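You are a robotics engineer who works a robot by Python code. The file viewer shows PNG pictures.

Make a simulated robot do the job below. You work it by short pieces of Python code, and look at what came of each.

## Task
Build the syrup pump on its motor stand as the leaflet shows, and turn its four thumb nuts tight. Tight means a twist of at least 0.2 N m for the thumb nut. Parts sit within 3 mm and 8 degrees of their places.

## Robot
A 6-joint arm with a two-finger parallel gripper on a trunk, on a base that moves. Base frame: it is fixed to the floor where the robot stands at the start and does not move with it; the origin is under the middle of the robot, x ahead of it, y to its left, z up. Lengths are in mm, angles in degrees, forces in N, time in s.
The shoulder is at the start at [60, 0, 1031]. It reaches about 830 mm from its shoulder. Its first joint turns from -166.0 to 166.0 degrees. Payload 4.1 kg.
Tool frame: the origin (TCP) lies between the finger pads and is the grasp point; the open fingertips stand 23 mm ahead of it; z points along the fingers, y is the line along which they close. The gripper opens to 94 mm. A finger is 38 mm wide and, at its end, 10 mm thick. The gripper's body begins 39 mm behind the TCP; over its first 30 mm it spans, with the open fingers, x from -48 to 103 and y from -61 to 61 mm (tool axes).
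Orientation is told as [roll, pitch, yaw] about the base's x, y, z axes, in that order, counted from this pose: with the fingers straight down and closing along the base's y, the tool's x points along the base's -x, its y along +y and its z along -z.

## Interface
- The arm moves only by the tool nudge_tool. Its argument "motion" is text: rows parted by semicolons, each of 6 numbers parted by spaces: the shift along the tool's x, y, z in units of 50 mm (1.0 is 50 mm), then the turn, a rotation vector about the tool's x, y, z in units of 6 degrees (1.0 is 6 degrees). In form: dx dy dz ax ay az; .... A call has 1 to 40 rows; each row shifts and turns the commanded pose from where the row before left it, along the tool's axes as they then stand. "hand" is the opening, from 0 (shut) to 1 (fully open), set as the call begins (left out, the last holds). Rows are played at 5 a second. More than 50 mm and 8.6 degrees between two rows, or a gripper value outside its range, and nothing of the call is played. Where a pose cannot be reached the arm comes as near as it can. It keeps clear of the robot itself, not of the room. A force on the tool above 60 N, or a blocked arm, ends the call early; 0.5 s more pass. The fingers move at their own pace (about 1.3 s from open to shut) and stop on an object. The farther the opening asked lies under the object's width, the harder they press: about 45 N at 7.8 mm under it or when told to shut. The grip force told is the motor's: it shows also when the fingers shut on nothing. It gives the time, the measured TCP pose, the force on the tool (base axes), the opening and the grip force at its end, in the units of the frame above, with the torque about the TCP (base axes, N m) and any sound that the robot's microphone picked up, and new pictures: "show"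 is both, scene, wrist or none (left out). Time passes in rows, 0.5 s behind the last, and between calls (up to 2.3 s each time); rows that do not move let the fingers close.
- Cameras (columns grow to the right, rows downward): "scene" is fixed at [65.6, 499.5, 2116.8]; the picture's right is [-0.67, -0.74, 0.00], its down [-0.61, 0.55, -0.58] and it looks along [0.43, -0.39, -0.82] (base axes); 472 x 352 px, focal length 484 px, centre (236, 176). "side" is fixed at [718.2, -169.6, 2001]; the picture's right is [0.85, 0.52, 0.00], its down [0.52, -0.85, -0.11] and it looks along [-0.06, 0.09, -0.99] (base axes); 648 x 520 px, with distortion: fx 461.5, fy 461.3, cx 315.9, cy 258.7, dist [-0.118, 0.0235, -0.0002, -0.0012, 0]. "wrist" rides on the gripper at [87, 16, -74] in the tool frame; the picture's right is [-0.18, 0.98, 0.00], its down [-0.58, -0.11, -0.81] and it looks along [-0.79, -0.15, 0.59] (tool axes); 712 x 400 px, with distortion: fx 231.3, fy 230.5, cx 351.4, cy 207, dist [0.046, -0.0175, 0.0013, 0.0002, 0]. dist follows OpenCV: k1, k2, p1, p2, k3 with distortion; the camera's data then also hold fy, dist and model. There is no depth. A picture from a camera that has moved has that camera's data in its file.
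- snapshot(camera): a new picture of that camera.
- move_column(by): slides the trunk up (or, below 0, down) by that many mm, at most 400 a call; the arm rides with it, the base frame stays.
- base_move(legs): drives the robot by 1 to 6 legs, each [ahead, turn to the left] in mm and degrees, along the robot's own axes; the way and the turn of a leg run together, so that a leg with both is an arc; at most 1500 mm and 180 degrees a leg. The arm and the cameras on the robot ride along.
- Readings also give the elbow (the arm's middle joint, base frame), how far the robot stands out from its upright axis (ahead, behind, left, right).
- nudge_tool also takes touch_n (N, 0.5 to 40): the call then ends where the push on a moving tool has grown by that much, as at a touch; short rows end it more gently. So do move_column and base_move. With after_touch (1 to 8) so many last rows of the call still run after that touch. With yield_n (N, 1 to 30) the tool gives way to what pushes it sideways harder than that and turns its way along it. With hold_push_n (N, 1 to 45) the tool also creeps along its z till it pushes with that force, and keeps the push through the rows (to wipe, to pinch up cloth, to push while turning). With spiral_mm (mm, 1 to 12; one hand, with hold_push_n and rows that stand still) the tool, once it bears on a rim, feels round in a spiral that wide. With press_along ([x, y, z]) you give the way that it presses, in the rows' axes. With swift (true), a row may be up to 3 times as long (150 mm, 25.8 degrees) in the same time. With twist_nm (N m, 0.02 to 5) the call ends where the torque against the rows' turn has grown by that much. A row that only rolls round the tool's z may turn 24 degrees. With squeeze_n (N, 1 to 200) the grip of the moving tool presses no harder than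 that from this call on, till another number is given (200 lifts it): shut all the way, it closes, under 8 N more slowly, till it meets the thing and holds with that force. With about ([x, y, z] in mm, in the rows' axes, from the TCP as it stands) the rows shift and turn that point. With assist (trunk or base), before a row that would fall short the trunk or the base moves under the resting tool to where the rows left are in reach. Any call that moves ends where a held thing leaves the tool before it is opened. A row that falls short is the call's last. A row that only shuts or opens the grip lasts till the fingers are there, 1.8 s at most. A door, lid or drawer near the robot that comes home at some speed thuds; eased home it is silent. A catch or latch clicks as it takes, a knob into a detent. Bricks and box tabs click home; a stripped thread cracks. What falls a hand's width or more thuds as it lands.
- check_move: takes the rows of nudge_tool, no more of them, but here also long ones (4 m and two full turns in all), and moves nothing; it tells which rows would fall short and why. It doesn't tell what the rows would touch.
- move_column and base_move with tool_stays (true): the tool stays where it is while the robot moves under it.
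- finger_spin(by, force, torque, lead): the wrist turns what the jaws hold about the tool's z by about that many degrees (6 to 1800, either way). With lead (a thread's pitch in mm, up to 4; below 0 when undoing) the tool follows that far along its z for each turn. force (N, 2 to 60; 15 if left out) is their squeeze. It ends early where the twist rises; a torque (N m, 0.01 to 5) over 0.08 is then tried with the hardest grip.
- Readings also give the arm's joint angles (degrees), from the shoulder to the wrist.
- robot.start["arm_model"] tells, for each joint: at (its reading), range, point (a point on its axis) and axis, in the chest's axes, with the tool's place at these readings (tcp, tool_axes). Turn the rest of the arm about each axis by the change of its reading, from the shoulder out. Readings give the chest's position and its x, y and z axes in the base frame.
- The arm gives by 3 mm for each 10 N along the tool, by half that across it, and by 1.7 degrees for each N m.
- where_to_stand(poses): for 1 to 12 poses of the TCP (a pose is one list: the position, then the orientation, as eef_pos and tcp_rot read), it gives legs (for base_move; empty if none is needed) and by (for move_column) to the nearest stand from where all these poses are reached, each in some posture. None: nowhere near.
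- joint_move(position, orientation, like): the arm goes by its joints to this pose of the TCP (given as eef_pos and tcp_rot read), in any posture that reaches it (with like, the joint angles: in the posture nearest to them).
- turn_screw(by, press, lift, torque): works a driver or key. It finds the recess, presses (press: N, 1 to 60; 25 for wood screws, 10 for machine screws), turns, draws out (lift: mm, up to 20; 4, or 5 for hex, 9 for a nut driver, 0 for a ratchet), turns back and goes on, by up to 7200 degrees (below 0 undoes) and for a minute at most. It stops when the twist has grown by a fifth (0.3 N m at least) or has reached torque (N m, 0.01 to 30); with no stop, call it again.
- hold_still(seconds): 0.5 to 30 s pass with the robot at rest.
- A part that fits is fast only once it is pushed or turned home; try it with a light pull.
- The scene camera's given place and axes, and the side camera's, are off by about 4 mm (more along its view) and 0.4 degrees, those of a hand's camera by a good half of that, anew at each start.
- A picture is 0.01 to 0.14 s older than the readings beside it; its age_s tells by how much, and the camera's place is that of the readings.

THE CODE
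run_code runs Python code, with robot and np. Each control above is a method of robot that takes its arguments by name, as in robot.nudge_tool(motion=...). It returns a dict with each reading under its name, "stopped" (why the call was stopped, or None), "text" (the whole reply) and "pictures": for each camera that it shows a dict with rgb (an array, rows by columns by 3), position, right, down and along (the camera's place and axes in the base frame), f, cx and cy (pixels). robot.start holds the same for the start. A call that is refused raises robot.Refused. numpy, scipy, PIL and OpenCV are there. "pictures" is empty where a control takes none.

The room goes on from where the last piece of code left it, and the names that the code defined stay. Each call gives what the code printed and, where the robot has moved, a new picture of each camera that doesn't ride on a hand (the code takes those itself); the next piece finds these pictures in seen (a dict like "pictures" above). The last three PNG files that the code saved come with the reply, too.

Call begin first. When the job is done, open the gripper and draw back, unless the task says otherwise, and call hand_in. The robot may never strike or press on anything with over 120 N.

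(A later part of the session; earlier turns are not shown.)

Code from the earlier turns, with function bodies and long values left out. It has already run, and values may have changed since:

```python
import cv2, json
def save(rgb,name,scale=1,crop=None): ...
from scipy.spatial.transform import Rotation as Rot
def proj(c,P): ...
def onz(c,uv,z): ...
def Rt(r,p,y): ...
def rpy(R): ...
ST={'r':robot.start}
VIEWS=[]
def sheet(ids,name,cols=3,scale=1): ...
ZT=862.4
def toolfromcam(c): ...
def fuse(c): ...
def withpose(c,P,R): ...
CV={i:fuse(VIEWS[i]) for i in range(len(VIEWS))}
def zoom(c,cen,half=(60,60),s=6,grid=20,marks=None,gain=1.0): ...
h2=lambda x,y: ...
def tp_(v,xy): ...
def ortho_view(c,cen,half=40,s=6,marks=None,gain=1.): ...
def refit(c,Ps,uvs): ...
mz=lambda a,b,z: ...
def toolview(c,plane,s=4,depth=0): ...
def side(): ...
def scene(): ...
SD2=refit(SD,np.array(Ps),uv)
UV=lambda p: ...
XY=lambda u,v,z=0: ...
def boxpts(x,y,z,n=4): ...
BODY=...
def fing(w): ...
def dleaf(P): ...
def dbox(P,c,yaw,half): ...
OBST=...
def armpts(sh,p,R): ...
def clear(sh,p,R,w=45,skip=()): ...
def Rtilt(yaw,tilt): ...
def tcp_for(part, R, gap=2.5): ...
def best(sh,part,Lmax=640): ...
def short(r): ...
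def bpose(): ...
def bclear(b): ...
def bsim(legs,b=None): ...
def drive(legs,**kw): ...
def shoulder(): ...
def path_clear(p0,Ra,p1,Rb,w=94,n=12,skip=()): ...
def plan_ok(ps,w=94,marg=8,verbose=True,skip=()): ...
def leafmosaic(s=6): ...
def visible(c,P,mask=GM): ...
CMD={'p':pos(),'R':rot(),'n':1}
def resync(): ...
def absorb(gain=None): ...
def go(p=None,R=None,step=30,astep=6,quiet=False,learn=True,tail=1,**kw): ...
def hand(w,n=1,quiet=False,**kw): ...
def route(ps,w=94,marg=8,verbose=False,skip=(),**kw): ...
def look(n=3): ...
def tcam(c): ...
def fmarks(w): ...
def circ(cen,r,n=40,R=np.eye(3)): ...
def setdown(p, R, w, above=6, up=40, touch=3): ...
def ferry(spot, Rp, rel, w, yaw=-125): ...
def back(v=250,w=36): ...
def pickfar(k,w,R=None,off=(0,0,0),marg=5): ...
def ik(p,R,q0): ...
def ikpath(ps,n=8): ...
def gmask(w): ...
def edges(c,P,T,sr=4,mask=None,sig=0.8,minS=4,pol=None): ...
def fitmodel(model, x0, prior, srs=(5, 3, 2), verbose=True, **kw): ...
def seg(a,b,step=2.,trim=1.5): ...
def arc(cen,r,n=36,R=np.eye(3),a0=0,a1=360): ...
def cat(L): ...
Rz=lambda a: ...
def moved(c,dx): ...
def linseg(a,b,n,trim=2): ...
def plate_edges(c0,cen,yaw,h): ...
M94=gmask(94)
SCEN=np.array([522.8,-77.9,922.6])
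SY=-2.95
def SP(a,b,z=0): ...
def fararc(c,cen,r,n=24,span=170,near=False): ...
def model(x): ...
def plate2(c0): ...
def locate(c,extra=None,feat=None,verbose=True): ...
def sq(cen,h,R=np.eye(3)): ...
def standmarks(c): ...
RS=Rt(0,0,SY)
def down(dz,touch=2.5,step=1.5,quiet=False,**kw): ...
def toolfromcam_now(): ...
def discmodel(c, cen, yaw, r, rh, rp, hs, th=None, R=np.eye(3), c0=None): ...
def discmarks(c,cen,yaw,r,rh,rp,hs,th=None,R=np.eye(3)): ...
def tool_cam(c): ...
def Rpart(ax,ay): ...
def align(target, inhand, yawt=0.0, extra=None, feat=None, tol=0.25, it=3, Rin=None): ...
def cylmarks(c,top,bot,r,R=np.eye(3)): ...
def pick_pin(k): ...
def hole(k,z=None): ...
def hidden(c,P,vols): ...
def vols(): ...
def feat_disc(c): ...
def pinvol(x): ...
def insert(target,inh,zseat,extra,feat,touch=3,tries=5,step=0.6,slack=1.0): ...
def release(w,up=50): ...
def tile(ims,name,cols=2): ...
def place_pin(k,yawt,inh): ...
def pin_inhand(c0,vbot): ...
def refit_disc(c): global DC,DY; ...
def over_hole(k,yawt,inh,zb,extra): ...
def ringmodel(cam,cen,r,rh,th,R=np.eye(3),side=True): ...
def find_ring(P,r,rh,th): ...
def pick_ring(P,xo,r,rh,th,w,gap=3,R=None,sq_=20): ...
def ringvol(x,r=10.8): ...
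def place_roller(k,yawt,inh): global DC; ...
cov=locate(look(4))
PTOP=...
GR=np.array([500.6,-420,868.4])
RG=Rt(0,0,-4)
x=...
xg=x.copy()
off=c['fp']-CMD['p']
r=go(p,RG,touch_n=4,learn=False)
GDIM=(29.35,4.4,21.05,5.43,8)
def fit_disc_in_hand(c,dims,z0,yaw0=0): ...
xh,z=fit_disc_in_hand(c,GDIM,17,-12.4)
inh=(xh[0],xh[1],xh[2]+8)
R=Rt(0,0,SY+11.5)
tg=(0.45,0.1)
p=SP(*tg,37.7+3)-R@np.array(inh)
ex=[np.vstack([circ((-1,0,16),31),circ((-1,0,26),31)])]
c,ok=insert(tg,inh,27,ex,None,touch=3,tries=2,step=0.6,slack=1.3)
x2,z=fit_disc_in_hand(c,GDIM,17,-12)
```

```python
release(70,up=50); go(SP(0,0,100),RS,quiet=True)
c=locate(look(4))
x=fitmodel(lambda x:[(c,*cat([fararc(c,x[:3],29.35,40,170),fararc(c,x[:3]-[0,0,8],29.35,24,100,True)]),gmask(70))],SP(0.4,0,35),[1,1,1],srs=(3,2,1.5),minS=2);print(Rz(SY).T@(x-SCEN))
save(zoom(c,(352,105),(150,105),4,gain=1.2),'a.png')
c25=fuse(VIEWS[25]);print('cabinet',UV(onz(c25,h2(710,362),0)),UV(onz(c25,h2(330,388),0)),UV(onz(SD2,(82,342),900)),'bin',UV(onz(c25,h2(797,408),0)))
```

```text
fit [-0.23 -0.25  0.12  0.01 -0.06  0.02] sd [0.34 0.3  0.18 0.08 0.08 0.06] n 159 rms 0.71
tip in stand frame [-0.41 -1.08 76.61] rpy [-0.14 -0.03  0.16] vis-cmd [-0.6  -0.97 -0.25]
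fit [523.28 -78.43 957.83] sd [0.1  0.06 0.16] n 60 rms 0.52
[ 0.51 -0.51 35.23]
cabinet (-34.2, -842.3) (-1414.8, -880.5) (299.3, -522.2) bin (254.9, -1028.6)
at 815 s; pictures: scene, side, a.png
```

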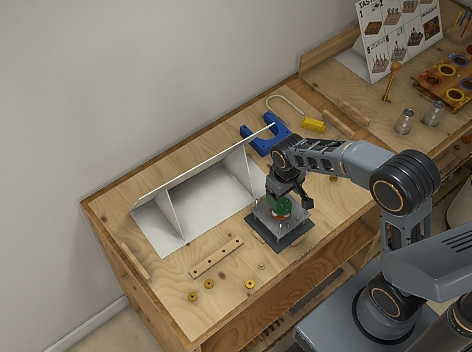

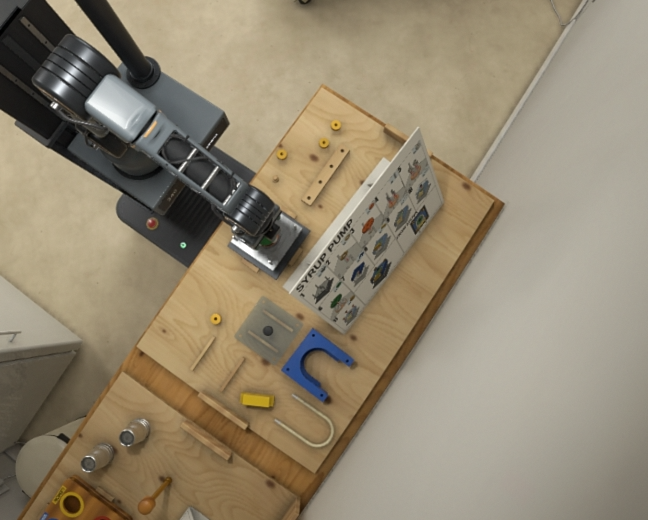

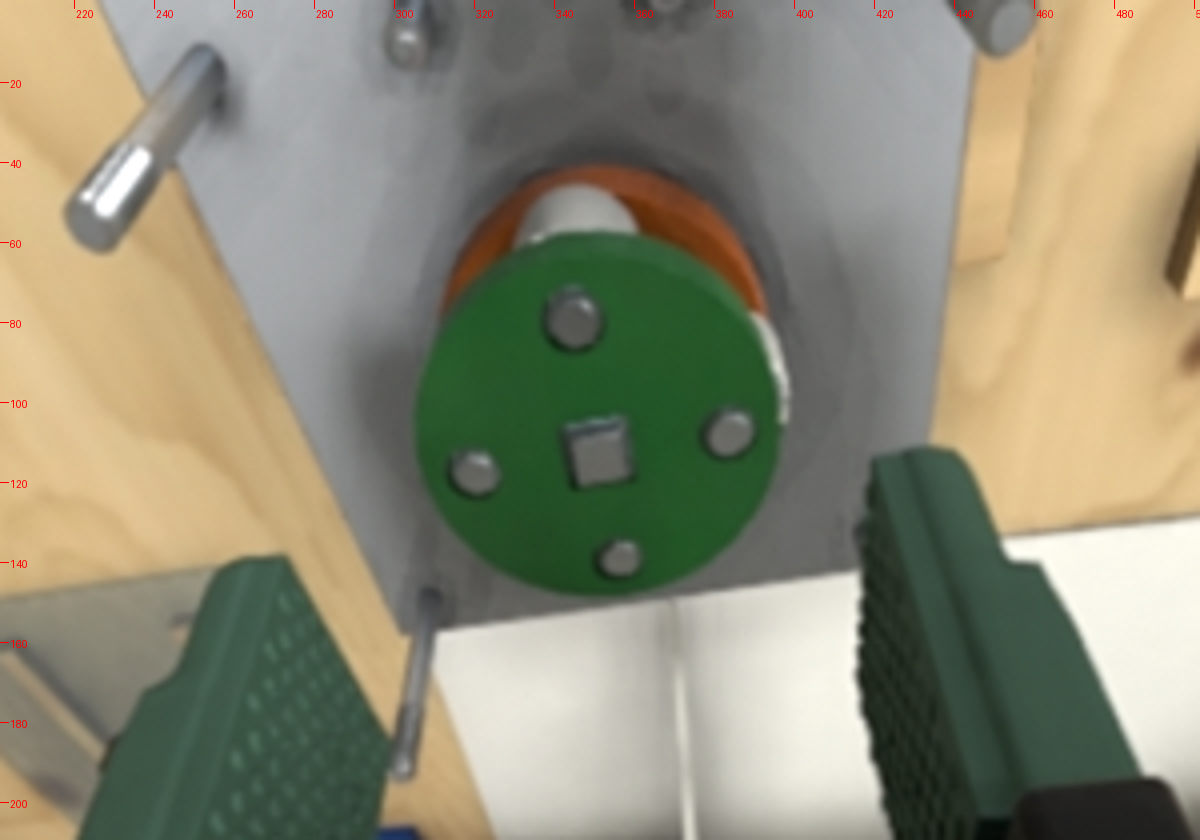

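```python
route([(XY(430,-52,1150),RS),(XY(340,-54,1240),RS)],w=70)
bsim([(-100,0),(0,-90),(236,0),(0,90)])
drive([(-100,0),(0,-90),(236,0)])
b=bpose(); bsim([(0,-b[2])]); drive([(0,-b[2])])
b=bpose(); L=[(110-b[0],-b[2])]; bsim(L); drive(L)
b=bpose(); L=[(131-b[0],-b[2])]; bsim(L); drive(L); resync()
print(UV(shoulder()),shoulder())
```

```text
(-100, 0) -> [-21.8  -54.24   0.25] clear table/wall/cart [ 67.12 636.12 776.79]
(0, -90) -> [-21.8  -54.24 -89.75] clear table/wall/cart [ 47.96 616.96 683.12]
(236, 0) -> [ -20.77 -290.23  -89.75] clear table/wall/cart [146.66 715.66 799.74]
(0, 90) -> [ -20.77 -290.23    0.25] clear table/wall/cart [ 46.93 615.93 917.85]
t 824.6 pos [-58.3, -545.9, 1239.9] rot [0.0, -0.1, -94.7] F [0.6, -0.1, 0.3] M [0.03, 0.02, -0.01] w 69.9 g 0.1 | stop: None []
base uv [ -21.3  -289.2   -91.15] [-35.7, -287.8, -94.0]
(0, np.float64(91.15)) -> [ -21.3 -289.2    0. ] clear table/wall/cart [ 47.52 616.52 916.85]
t 828.8 pos [221.1, -297.5, 1239.8] rot [0.1, -0.1, -1.7] F [0.6, -0.4, -0.1] M [-0.04, -0.07, 0.0] w 69.9 g 0.0 | stop: None []
base uv [ -20.5  -290.1     2.15] [-34.9, -288.7, -0.7]
(np.float64(130.5), np.float64(-2.1500000000000004)) -> [ 109.97 -287.65    0.  ] clear table/wall/cart [  34.03  603.03 1009.67]
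t 830.3 pos [351.0, -312.1, 1239.8] rot [0.1, -0.1, -3.8] F [1.5, -0.5, -0.6] M [0.01, 0.0, -0.01] w 69.9 g 0.0 | stop: None []
base uv [ 106.9  -289.7    -0.65] [92.4, -294.7, -3.5]
(np.float64(24.099999999999994), np.float64(0.6499999999999999)) -> [ 131.   -289.84    0.  ] clear table/wall/cart [  13.    582.   1008.93]
t 831.3 pos [374.3, -310.5, 1238.7] rot [0.0, -0.1, -3.3] F [0.4, 0.0, -0.3] M [-0.01, 0.02, -0.01] w 69.9 g 0.1 | stop: None []
base uv [ 131.5  -286.1     0.25] [117.1, -292.3, -2.6]
(191.2, -287.9) [ 176.63 -297.06 1087.97]
at 831 s; pictures: scene, side
```

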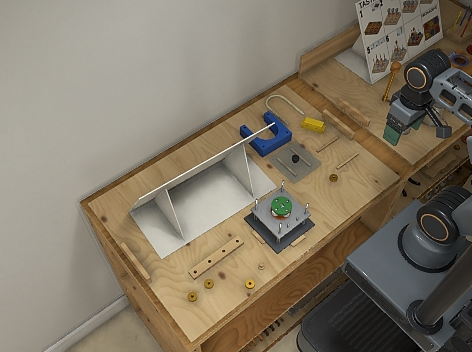

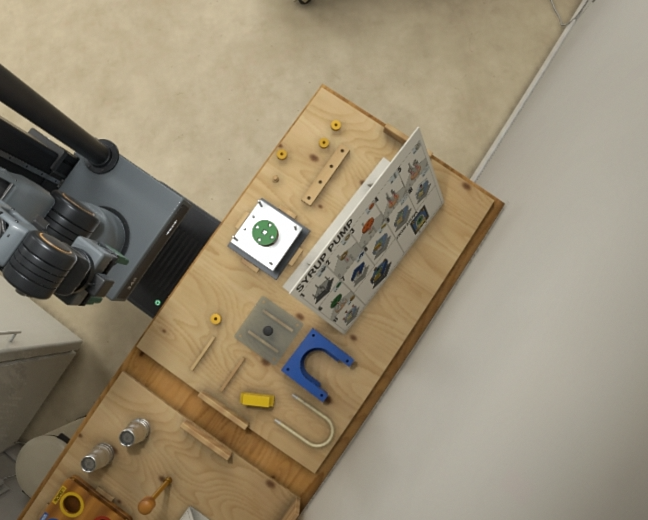

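```python
hand(94,quiet=True)
ps=[(XY(500,-280,1100),RS),(XY(660,-250,1000),RS),(XY(790,-255,1010),RS),(XY(800,-280,1000),Rt(0,0,60)),(XY(790,-300,1000),Rt(0,0,130)),(XY(790,-370,985),Rt(0,0,90)),(XY(730,-385,985),Rt(0,0,130)),(XY(740,-385,975),RS),(XY(850,-385,975),Rtilt(SY,-20)),(XY(780,-330,990),Rt(0,0,-70)),(XY(700,-380,975),Rt(0,0,-70)),(XY(650,-270,990),Rt(0,0,-70))]
print(plan_ok(ps,verbose=False))
HID=[]
for k,(q,R) in enumerate(ps):
    route([(q,R)],marg=15)
    if k: HID.append(look()['id'])
print(HID); sheet(HID[:6],'a.png',2);sheet(HID[6:],'b.png',2)
```

```text
True
[152, 153, 154, 155, 156, 157, 158, 159, 160, 161, 162]
at 865 s; pictures: scene, side, a.png, b.png
```

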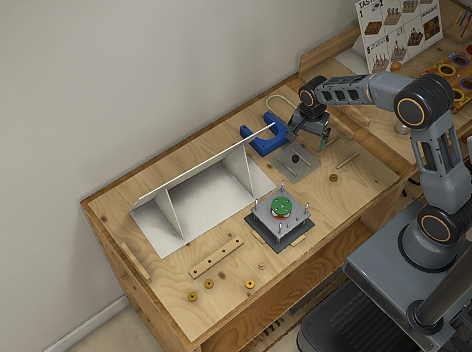

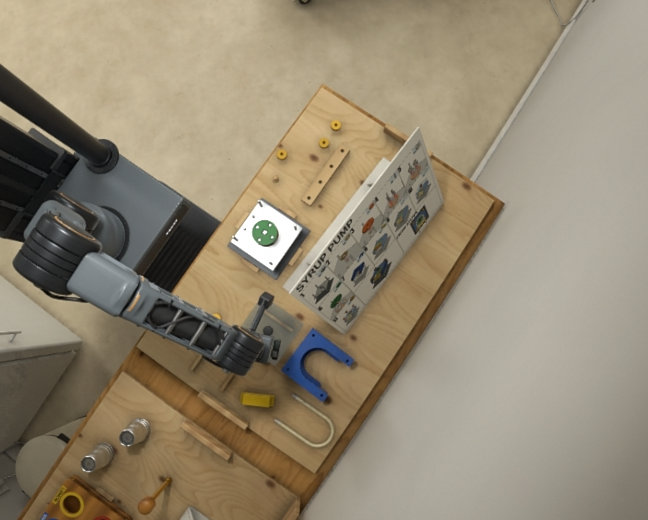

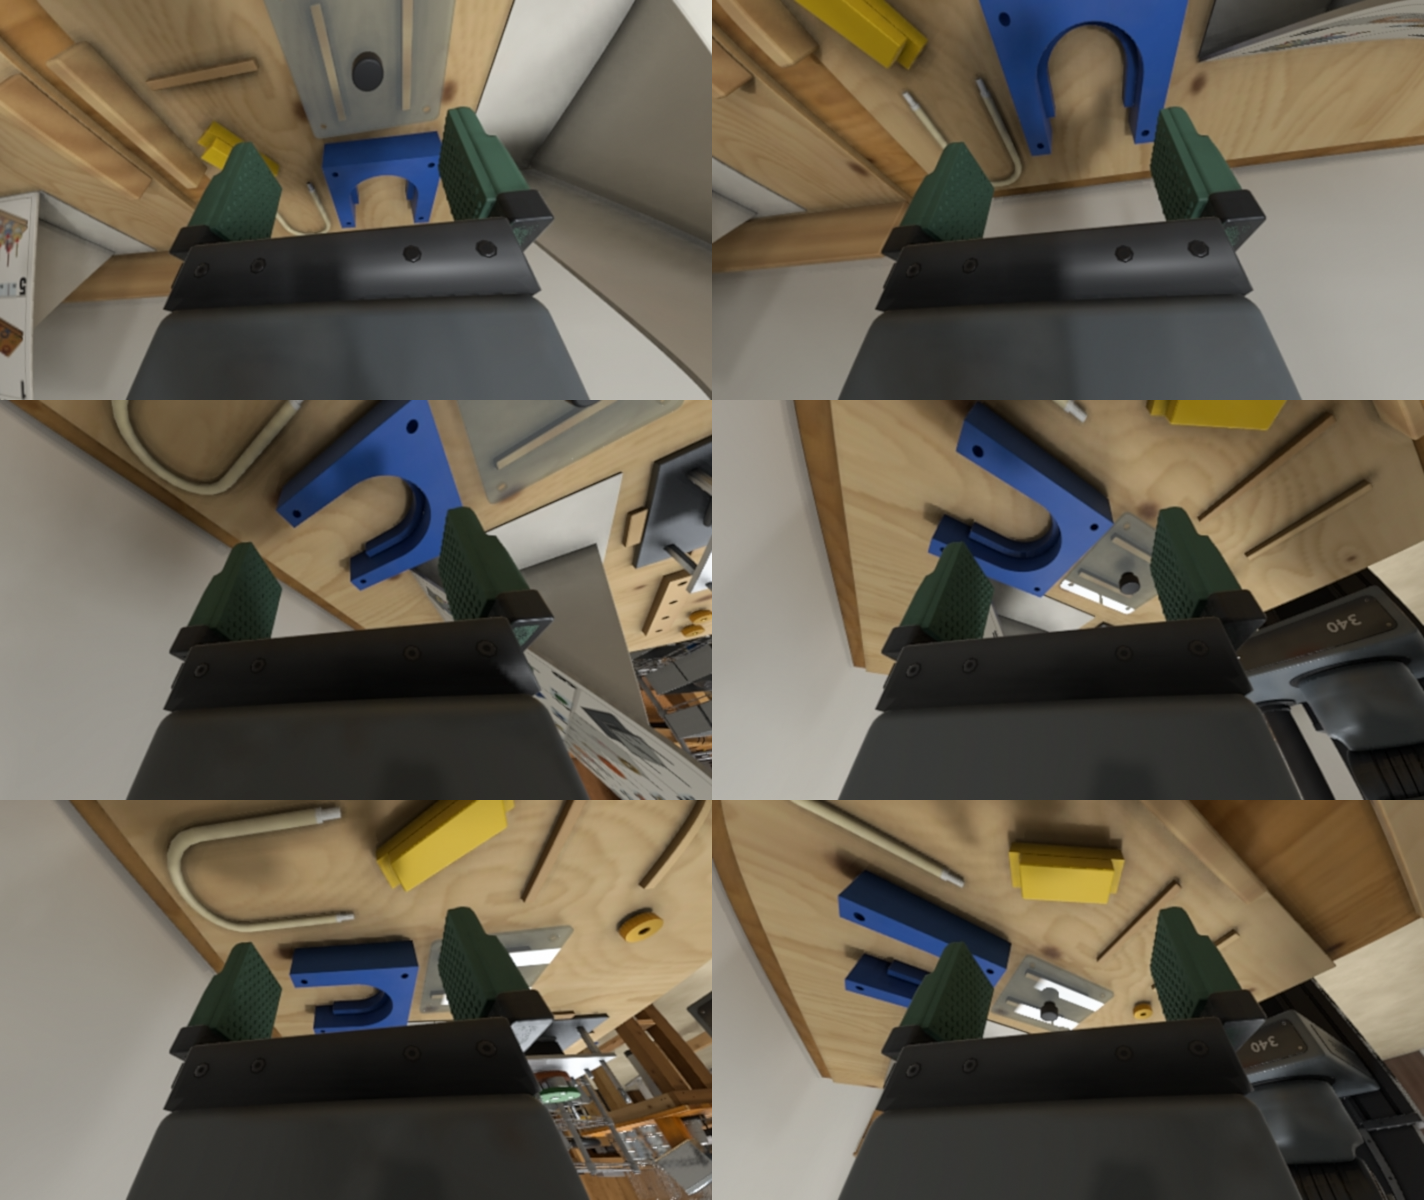

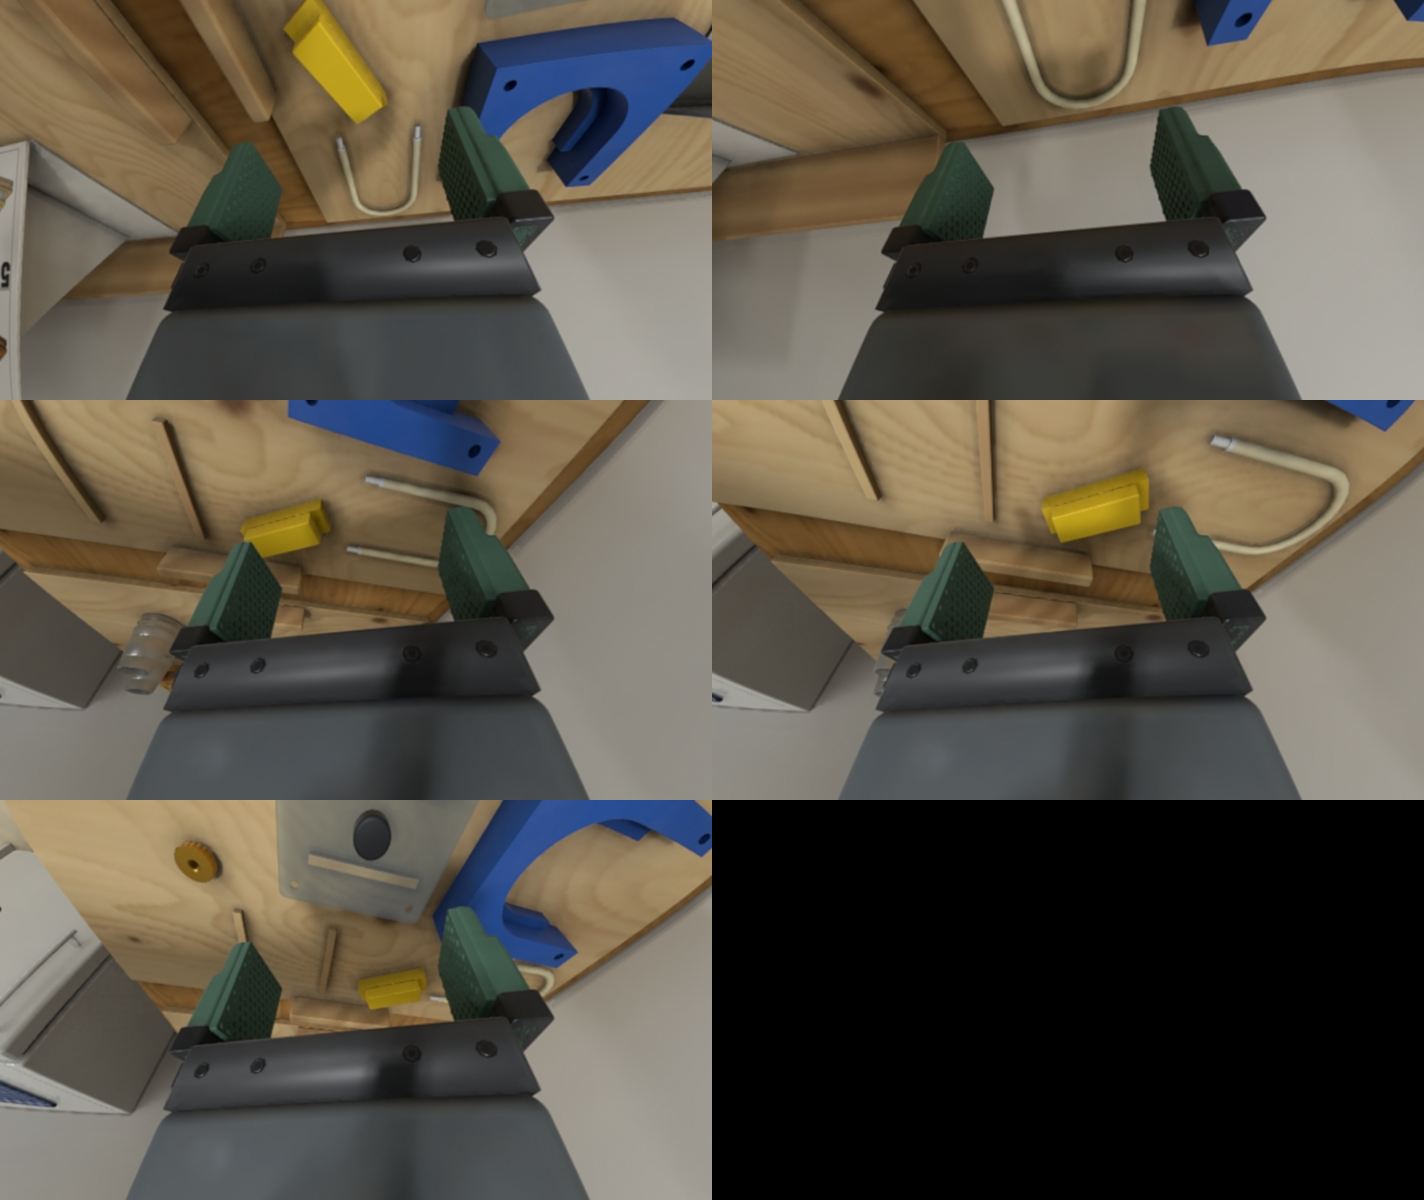

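```python
def h_solid(Q,d):
    H,Ri,hz,rh,Rl,zl,al=d;a,b,z=Q[...,0],Q[...,1],Q[...,2];r=np.where(a>0,np.hypot(a,b),np.abs(b));e=0.15
    box=(np.abs(a)<H-e)&(np.abs(b)<H-e)&(z>e)&(z<hz-e)
    return box&((r>Ri+e)|((r>Rl+e)&(z<zl-e)&(a>al+e)))
def h_wire(d):
    H,Ri,hz,rh,Rl,zl,al=d;L=[]
    for z in (0,hz):
        L+=[linseg((H,-H,z),(H,H,z),24)]
        for s in(-1,1): L+=[linseg((H,s*H,z),(-H,s*H,z),24),linseg((-H,s*H,z),(-H,s*Ri,z),6)]
    L+=[arc((0,0,hz),Ri,30,np.eye(3),-90,90),arc((0,0,zl),Rl,24,np.eye(3),-90,90),arc((0,0,0),Rl,24,np.eye(3),-90,90)]
    for s in(-1,1):
        L+=[linseg((0,s*Ri,hz),(-H,s*Ri,hz),14),linseg((0,s*Rl,zl),(al,s*Rl,zl),8),linseg((0,s*Rl,0),(al,s*Rl,0),8),linseg((al,s*Ri,0),(-H,s*Ri,0),6),linseg((al,s*Rl,zl),(al,s*Ri,zl),3,1),linseg((al,s*Rl,0),(al,s*Rl,zl),4)]
        L+=[linseg((q*H,s*H,0),(q*H,s*H,hz),8) for q in(-1,1)]+[linseg((-H,s*Ri,0),(-H,s*Ri,hz),8)]
        L+=[arc((q*50,s*50,hz),rh,10) for q in(-1,1)]
    return cat(L)
def vis_mask(P,camp,solid,n=260,L=180):
    v=camp-P;v/=np.linalg.norm(v,axis=1)[:,None];s=np.linspace(0.4,L,n)
    return ~solid(P[:,None]+s[None,:,None]*v[:,None]).any(1)
def h_edges(cam,cen,R,d,keep=None):
    P,T=h_wire(d)
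    if keep is None: keep=vis_mask(P,R.T@(cam['position']-cen),lambda Q:h_solid(Q,d))
    return cen+P[keep]@R.T,T[keep]@R.T,keep
def dots(c,P,cen=None,half=None,s=3,gain=1.3):
    uv=np.atleast_2d(proj(c,P));ok=((P-c['position'])@c['along']>0.42*np.linalg.norm(P-c['position'],axis=1))&(uv[:,0]>0)&(uv[:,0]<712)&(uv[:,1]>0)&(uv[:,1]<400);uv=uv[ok]
    if cen is None: cen=(uv.min(0)+uv.max(0))/2;half=((uv.max(0)-uv.min(0))/2+10).astype(int)
    im=zoom(c,cen,half,s,gain=gain);x0=int(round(cen[0]-half[0]));y0=int(round(cen[1]-half[1]))
    for u,v in uv: cv2.circle(im,(int((u-x0+.5)*s),int((v-y0+.5)*s)),1,(255,255,0),-1)
    return im
hi=[152,153,154,155,157,158,162]
for i in HID: CV[i]['_f']=CV[i]['rgb'].astype(np.float32)
x=np.r_[788,-276.4,ZT,174.2,61.8,41,40,3.5,33,17,-37,np.zeros(3*len(hi))]
for it in range(2):
    keeps={i:h_edges(CV[i],x[:3],Rz(x[3]),x[4:11])[2] for i in hi}
    def model(x): return [(moved(CV[i],x[11+3*k:14+3*k]),*h_edges(CV[i],x[:3],Rz(x[3]),x[4:11],keeps[i])[:2],M94) for k,i in enumerate(hi)]
    x0=x.copy();x0[11:]=0;x0[2]=ZT
    x=fitmodel(model,x0,np.r_[3,3,.5,2,1,2,2,1,3,3,4,np.full(3*len(hi),.7)],srs=(5,3,2) if it==0 else (2,1.5),verbose=False,minS=2.5);print(x[:11])
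HP=x[:4].copy();HD=x[4:11].copy()
tile([dots(m[0],m[1]) for m in model(x)[1:]],'a.png',3)
```

```text
[ 787.12 -276.35  862.05  174.48   61.79   41.54   38.34    3.25   33.11   16.13  -34.95]
[ 787.11 -276.35  862.06  174.48   61.79   41.54   38.33    3.25   33.1    16.14  -34.93]
at 865 s; pictures: a.png
```

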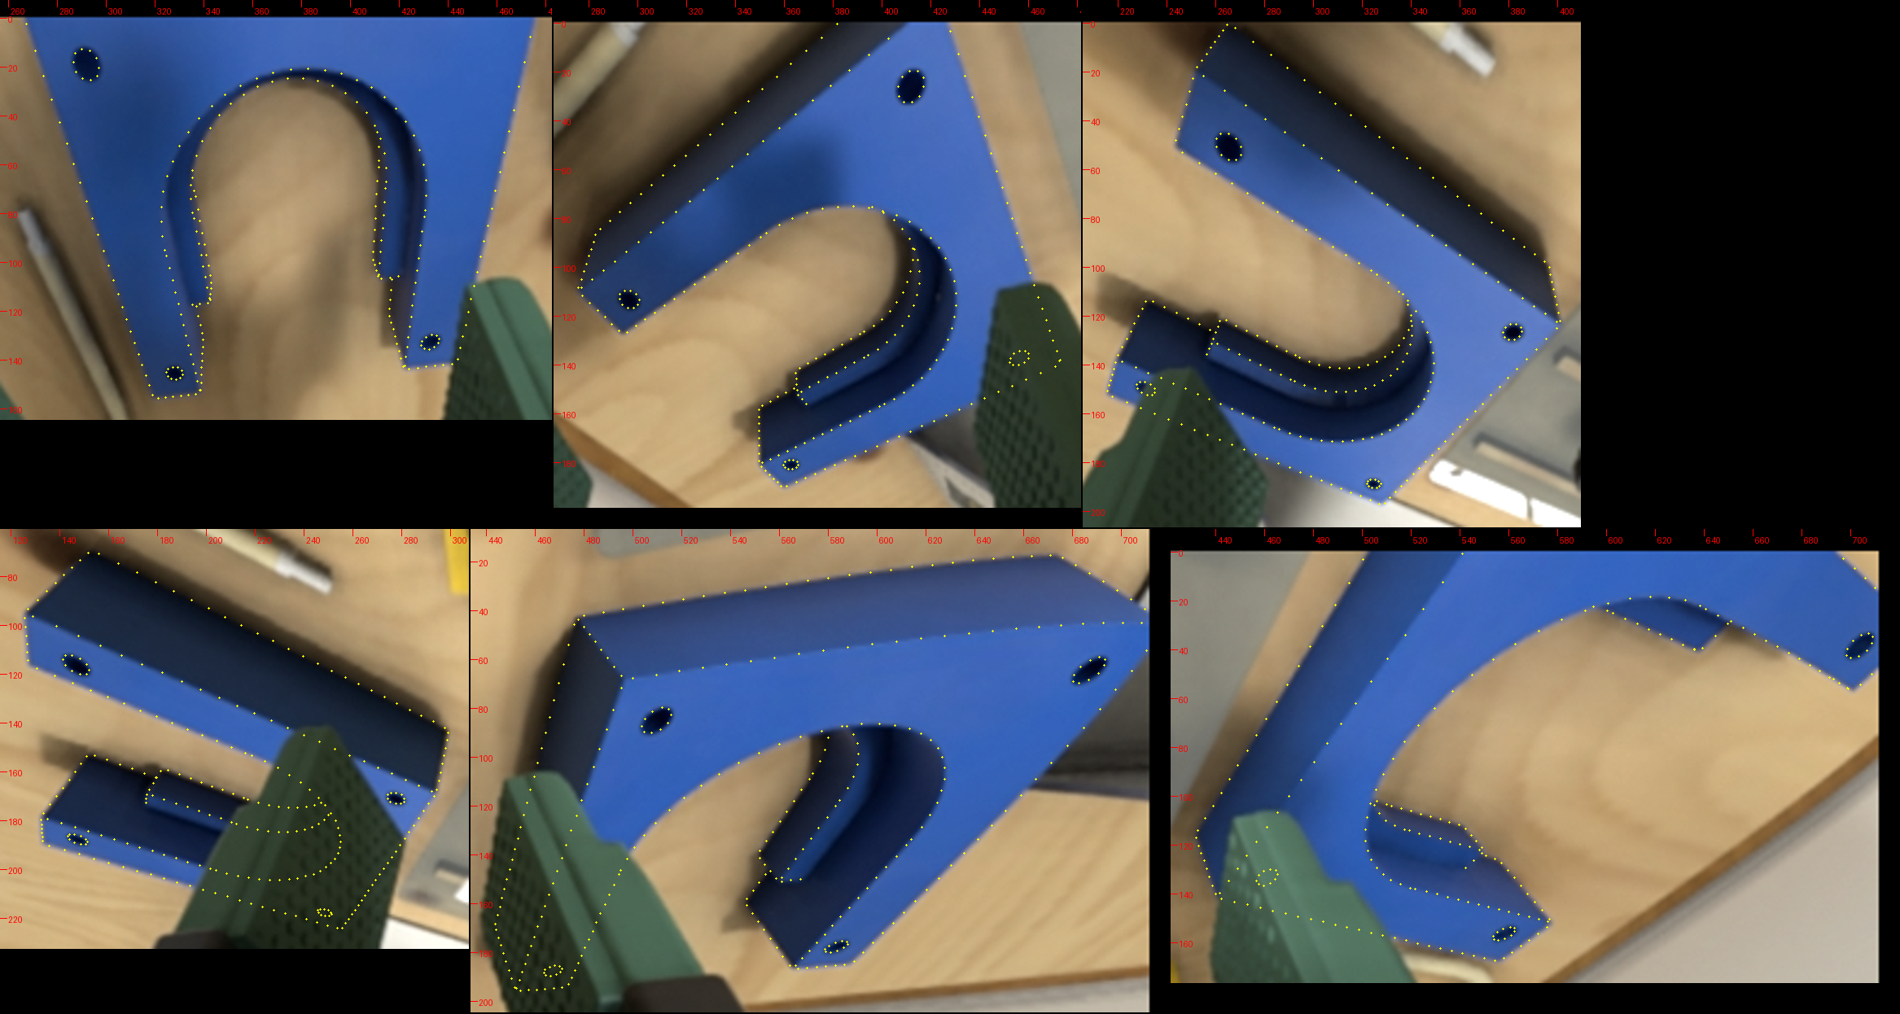

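```python
RH=Rt(0,0,HP[3]-180); hc=np.r_[HP[:2],ZT]
p=hc+Rz(HP[3])@np.array([-26,51.65,18.7+23])
OBST.pop('housing')
hand(36,quiet=True)
route([(p+[-40,0,75],RH),(p+[0,0,40],RH)],w=36,marg=15)
def locate_housing(c,cen,yaw,prior=(2,2,1,.3,.3,1)):
    # housing pose as seen from camera c
    c['_f']=c['rgb'].astype(np.float32);m=gmask(c['w']+1);R_=Rz(yaw) if np.isscalar(yaw) else yaw
    mk=lambda x:(cen+x[:3],Rot.from_rotvec(np.radians(x[3:])).as_matrix()@R_)
    keep=h_edges(c,cen,R_,HD)[2]
    x=fitmodel(lambda x:[(c,*h_edges(c,*mk(x),HD,keep)[:2],m)],np.zeros(6),prior,srs=(6,3,2,1.5),minS=2.5)
    return (*mk(x),h_edges(c,*mk(x),HD,keep)[0])
c=look(); cen,Rh,P=locate_housing(c,hc,HP[3],(2,2,1,.1,.1,1)); off=c['fp']-CMD['p'];print(cen,off)
p=cen+Rh@np.array([-26,51.65,18.7+23])-off
r=go(p,RH,touch_n=4,learn=False); assert not r['stopped']
c=look(); cen,Rh,P=locate_housing(c,cen,Rh,(2,2,1,.1,.1,1));print('tcp in housing frame',Rh.T@(c['fp']-cen),rpy(Rh.T@c['fR']))
save(dots(c,P,(356,140),(356,140),2),'a.png')
```

```text
fit [-0.06  0.06  0.32 -0.1   0.12 -0.05] sd [0.07 0.03 0.07 0.06 0.07 0.04] n 165 rms 0.63
[ 787.04 -276.29  862.72] [-1.66 -1.56  0.7 ]
t 873.9 pos [810.5, -329.6, 904.6] rot [-0.1, -0.2, -5.8] F [0.0, 0.1, 0.4] M [0.03, -0.01, -0.03] w 36.1 g 0.1 | stop: None ["joints allow a turn about the tool's z of: [170.0, -170.0]"]
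fit [0.66 0.54 0.32 0.01 0.02 0.01] sd [0.04 0.02 0.04 0.04 0.04 0.03] n 173 rms 0.63
tcp in housing frame [-26.33  51.67  41.59] [  0.02  -0.39 179.83]
at 874 s; pictures: scene, side, a.png
```

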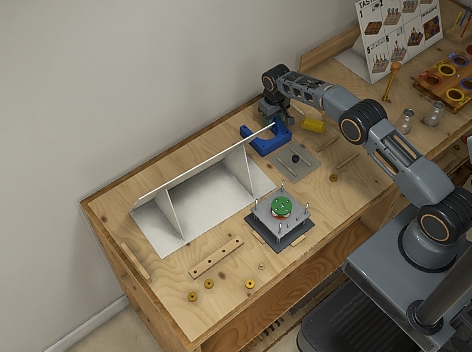

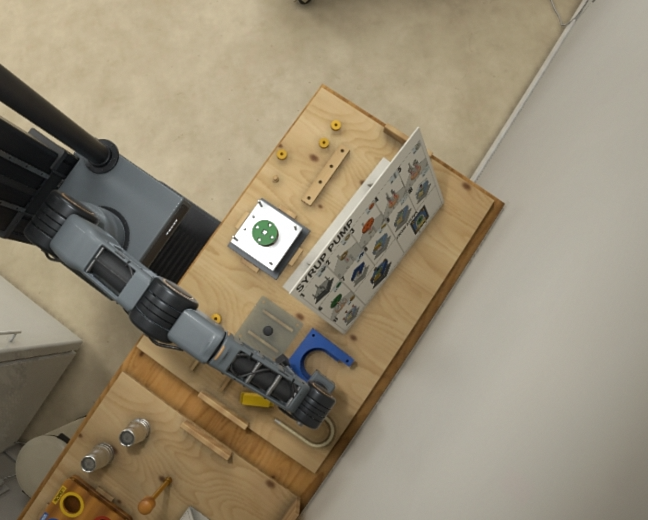

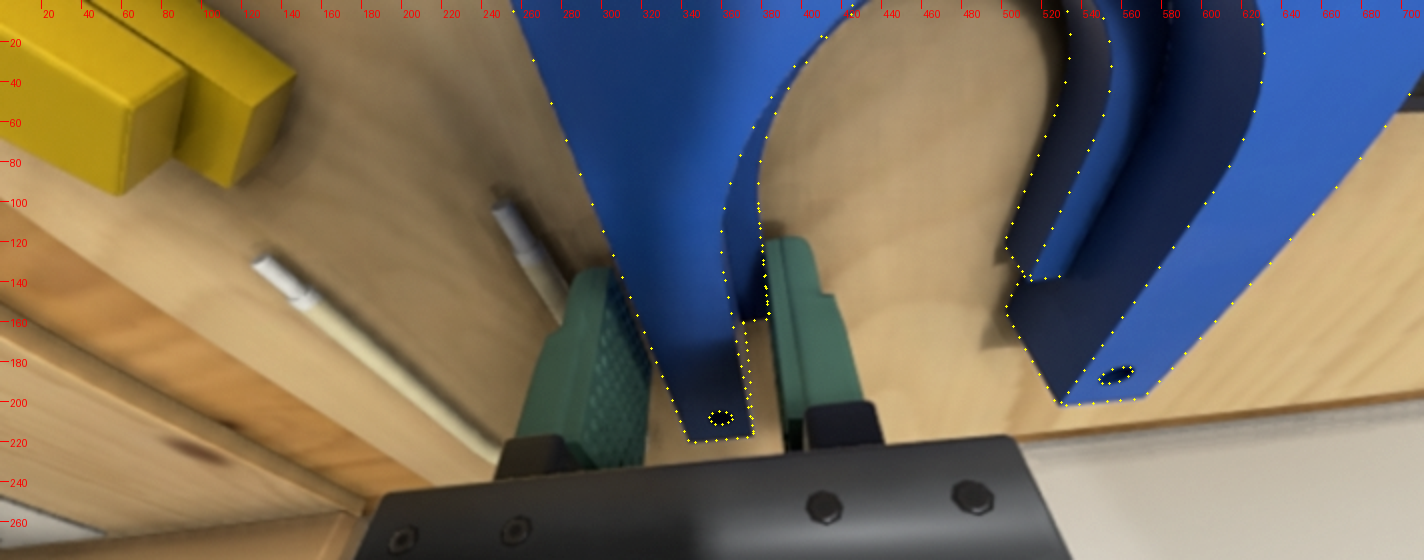

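```python
hin=(c['fR'].T@(cen-c['fp']),c['fR'].T@Rh)
hand(0,n=4,squeeze_n=200)
go(CMD['p']+[0,0,12],step=2,learn=False)
def housing_in_hand(c):
    global hin
    t=tcam(c);t['w']=c['w'];cen,R_,P=locate_housing(t,*hin,(2,2,2,3,3,2));hin=(cen,R_)
    print('in hand: origin',cen,'rot vs nominal',np.degrees(Rot.from_matrix(R_@np.diag([1.,-1,-1])).as_rotvec()),'world tilt',np.degrees(Rot.from_matrix(c['fR']@R_).as_euler('ZYX')))
    return t,P
c=look(); print(ST['r']['mean force'],ST['r']['moment']); t,P=housing_in_hand(c)
save(dots(t,P,(356,140),(356,140),2),'a.png')
```

```text
t 876.0 pos [810.4, -329.7, 904.5] rot [-0.1, -0.2, -5.8] F [-0.2, 0.3, 1.1] M [0.26, 0.13, 0.11] w 20.3 g 44.8 | stop: None ['mean force: [0.15, -0.14, 0.2]', "joints allow a turn about the tool's z of: [170.0, -170.0]"]
t 877.4 pos [810.4, -327.4, 914.9] rot [-0.2, -0.1, -5.8] F [0.2, -0.3, -2.5] M [-0.09, -0.1, -0.02] w 20.3 g 44.9 | stop: None ["joints allow a turn about the tool's z of: [170.0, -170.0]"]
[0.08, 0.04, -2.44] [-0.16, -0.07, -0.01]
fit [-0.07  0.46  0.02  0.06 -0.1   0.06] sd [0.05 0.03 0.04 0.05 0.05 0.04] n 139 rms 0.61
in hand: origin [26.7  52.04 41.45] rot vs nominal [ 0.08  0.29 -0.11] world tilt [174.35  -0.19   0.23]
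at 878 s; pictures: scene, side, a.png
```

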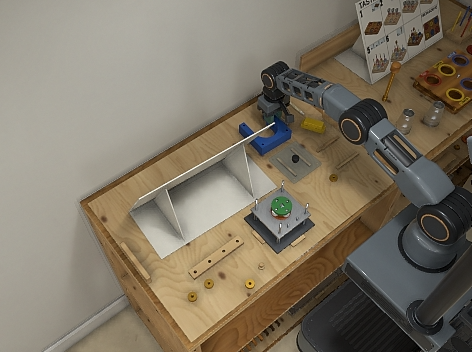

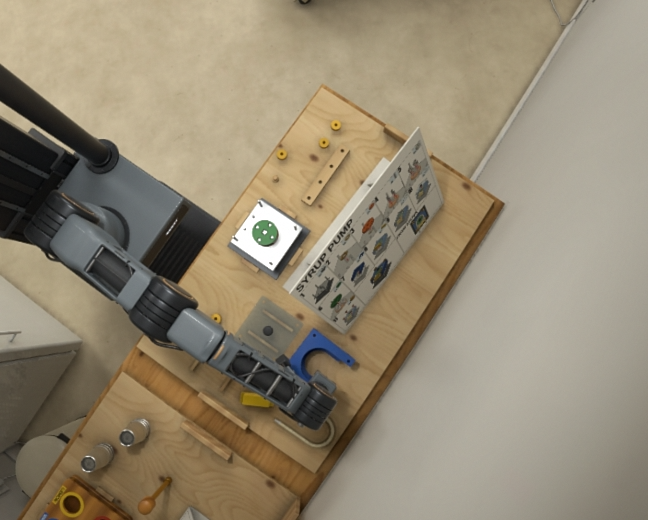

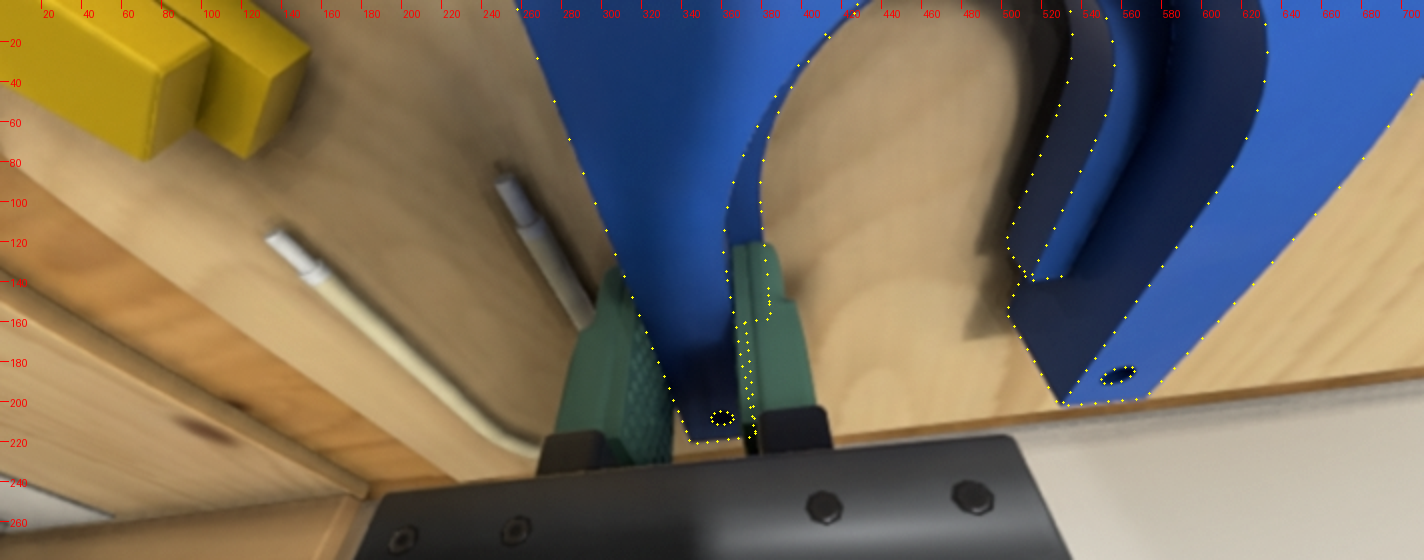

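```python
BODY0=BODY.copy()
def held(P=None):
    global BODY
    BODY=BODY0 if P is None else np.vstack([BODY0,P])
held(hin[0]+boxpts((-62,62),(-62,62),(0,38),5)@hin[1].T)
def tool_for(cen,Rw,inpose):
    R=Rw@inpose[1].T; return cen-R@inpose[0],R
p1,R1=tool_for(SP(0,0,80),Rz(SY),hin)
ps=[(CMD['p']+[0,0,50],RH),(XY(700,-320,975),RH),(XY(520,-320,1045),RH),(XY(510,-290,1045),Rt(0,0,60)),(XY(500,-230,1045),Rt(0,0,120)),(XY(490,-150,1045),R1),(p1,R1)]
ikpath(ps); route(ps,w=22,marg=10,verbose=True,step=20,astep=4)
c=look(4); t,P=housing_in_hand(c)
save(c['rgb'],'a.png',2); print(ST['r']['joint angles'])
```

```text
[ 0. 65.  0. 39.  0. 76.  3.] j5 min 71.0 j6 range 3.0 3.0
[ 4. 36.  0. 89.  0. 55. -1.] j5 min 55.0 j6 range -1.0 2.0
[  6.   1.   0. 127.   0.  52.  -3.] j5 min 51.0 j6 range -3.0 -1.0
[  1.  -1.   0. 129.   0.  52. -63.] j5 min 52.0 j6 range -63.0 -11.0
[ -10.   -2.    0.  130.    0.   52. -112.] j5 min 52.0 j6 range -112.0 -69.0
[ -25.    1.    0.  127.    0.   53. -155.] j5 min 52.0 j6 range -155.0 -118.0
[ -43.   16.    0.  107.    0.   57. -137.] j5 min 53.0 j6 range -152.0 -137.0
[ 810. -329.  966.] [ 0.  0. -6.] {'L': 636, 'leafG': 26, 'wallG': 96, 'tableB': 14, 'leafA': 107, 'wallA': 92, 'block': 514, 'stand': 163} 
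[ 683. -354.  975.] [ 0.  0. -6.] {'L': 625, 'leafG': 31, 'wallG': 107, 'tableB': 62, 'leafA': 117, 'wallA': 103, 'block': 519, 'stand': 91} 
[ 503. -345. 1045.] [ 0.  0. -6.] {'L': 499, 'leafG': 68, 'wallG': 237, 'tableB': 76, 'leafA': 132, 'wallA': 233, 'block': 549, 'stand': 87} 
[ 495. -315. 1045.] [ 0.  0. 60.] {'L': 355, 'leafG': 154, 'wallG': 401, 'tableB': 140, 'leafA': 176, 'wallA': 398, 'block': 552, 'stand': 77} 
[ 488. -255. 1045.] [  0.   0. 120.] {'L': 345, 'leafG': 138, 'wallG': 407, 'tableB': 140, 'leafA': 147, 'wallA': 408, 'block': 560, 'stand': 84} 
[ 482. -174. 1045.] [  0.  -0. 177.] {'L': 356, 'leafG': 63, 'wallG': 372, 'tableB': 140, 'leafA': 132, 'wallA': 418, 'block': 489, 'stand': 35} 
[ 499.  -24. 1044.] [  0.  -0. 177.] {'L': 443, 'leafG': 58, 'wallG': 363, 'tableB': 140, 'leafA': 129, 'wallA': 417, 'block': 350, 'stand': 24} 
fit [-0.15  0.01  0.1  -0.13 -0.    0.09] sd [0.05 0.03 0.04 0.05 0.06 0.04] n 135 rms 0.67
in hand: origin [26.54 52.05 41.54] rot vs nominal [-0.05  0.29 -0.03] world tilt [-2.97  0.02 -0.18]
[-42.8, 16.2, 0.0, 107.4, 0.2, 56.7, -136.9]
at 897 s; pictures: scene, side, a.png
```

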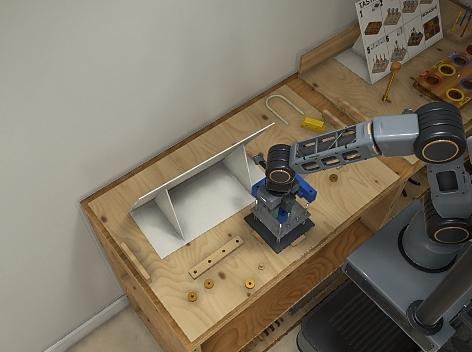

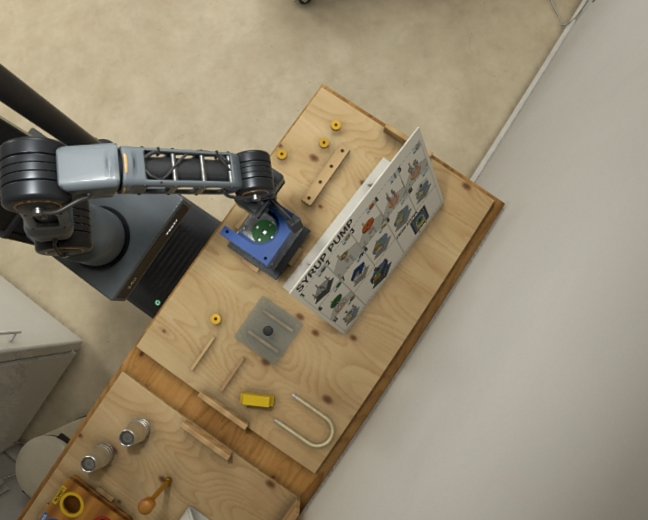

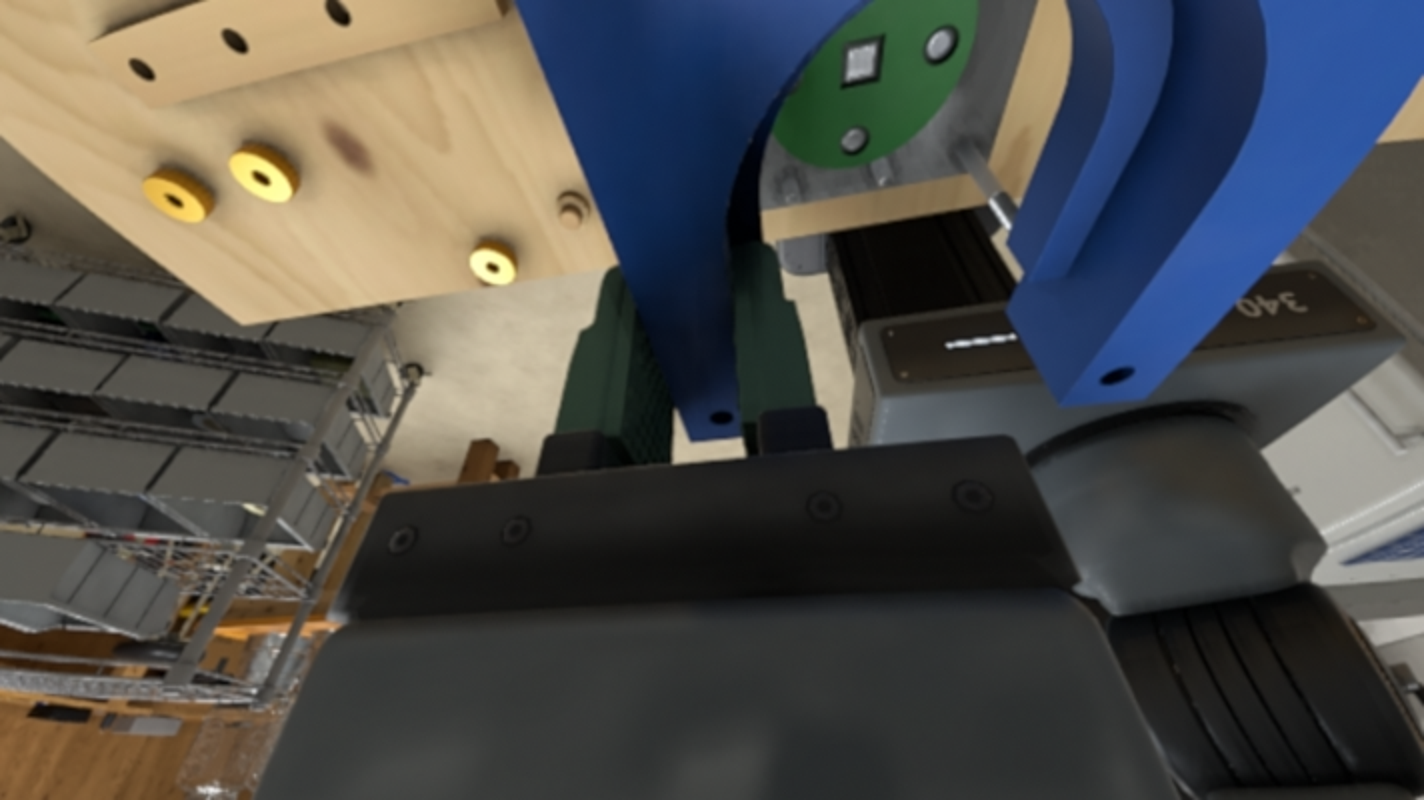

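```python
GC=np.array([0.45,-0.2,35.2])
def stand_feat(c,hpose=None):
    A=plate2(c); B=fararc(c,SP(*GC),29.35,60,190)
    k=~hidden(c,A[0],[np.vstack([circ(SP(0,0,z),31.5) for z in(3,36)])]+vols()[-4:]);A=(A[0][k],A[1][k])
    L=[A,B]
    for a,b in((-50,-50),(-50,50),(50,50),(50,-50)):
        q=SP(a,b);s=np.cross([0,0,1.],q-c['position']);s/=np.linalg.norm(s)
        L+=[linseg(q+g*s*2.6+[0,0,6],q+g*s*2.6+[0,0,38],8,0) for g in(-1,1)]
    P,T=cat(L[:2])
    if hpose is not None:
        cen,R_=hpose;o=[]
        k=np.ones(len(P),bool)
        for d in ((0,0,0),(1.5,0,0),(-1.5,0,0),(0,1.5,0),(0,-1.5,0)):
            k&=vis_mask((P-cen)@R_+d,R_.T@(c['position']-cen),lambda Q:h_solid(Q,HD))
        P,T=P[k],T[k]
    return P,T
def locate2(c,F,prior=(1.5,1.5,1,.12,.12,.25),mask=None,verbose=True):
    c['_f']=c['rgb'].astype(np.float32); m=gmask(c['w']+1) if mask is None else mask
    x=fitmodel(lambda x:[(moved(c,x),*F,m)],np.zeros(6),prior,srs=(6,4,2,1.5),verbose=verbose,minS=2.5)
    return moved(c,x)
def housing_rel():
    c=look(4); t=tcam(c);t['w']=c['w']
    global hin
    cen,R_,P=locate_housing(t,*hin,(1,1,1,1,1,1));hin=(cen,R_)
    F=stand_feat(c,(c['fp']+c['fR']@cen,c['fR']@R_)); d=locate2(c,F)
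    Rw=d['fR']@R_; cw=d['fp']+d['fR']@cen
    q=Rz(SY).T@(cw-SCEN); e=np.degrees(Rot.from_matrix(Rz(SY).T@Rw).as_rotvec())
    print('housing at',q,'rot',e,'vis-fused',d['fp']-c['fp'],'F',ST['r']['mean force'],'M',ST['r']['moment'])
    return d,F,cw,Rw
def correct(cw,Rw,cen_t,Rw_t,tp,gain=1.0):
    dR=Rot.from_rotvec(gain*Rot.from_matrix(Rw_t@Rw.T).as_rotvec()).as_matrix()
    newtp=cw+gain*(cen_t-cw)+dR@(tp-cw)
    return go(CMD['p']+newtp-tp,dR@CMD['R'],quiet=True,learn=False,step=5,astep=1)
go(CMD['p']-[0,0,19],step=4,learn=False,quiet=True)
d,F,cw,Rw=housing_rel()
save(dots(d,F[0],(460,80),(130,80),6),'a.png')
```

```text
fit [ 0.02 -0.01 -0.    0.03  0.01  0.01] sd [0.05 0.03 0.04 0.05 0.05 0.04] n 135 rms 0.64
fit [ 3.33  3.19  3.06 -0.19  0.28  0.11] sd [0.43 0.32 0.68 0.07 0.1  0.09] n 106 rms 0.59
housing at [ 3.19  2.89 65.54] rot [-0.33  0.25  0.07] vis-fused [2.92 2.79 3.41] F [-0.27, -0.21, -2.03] M [0.12, 0.07, 0.01]
at 899 s; pictures: scene, side, a.png
```

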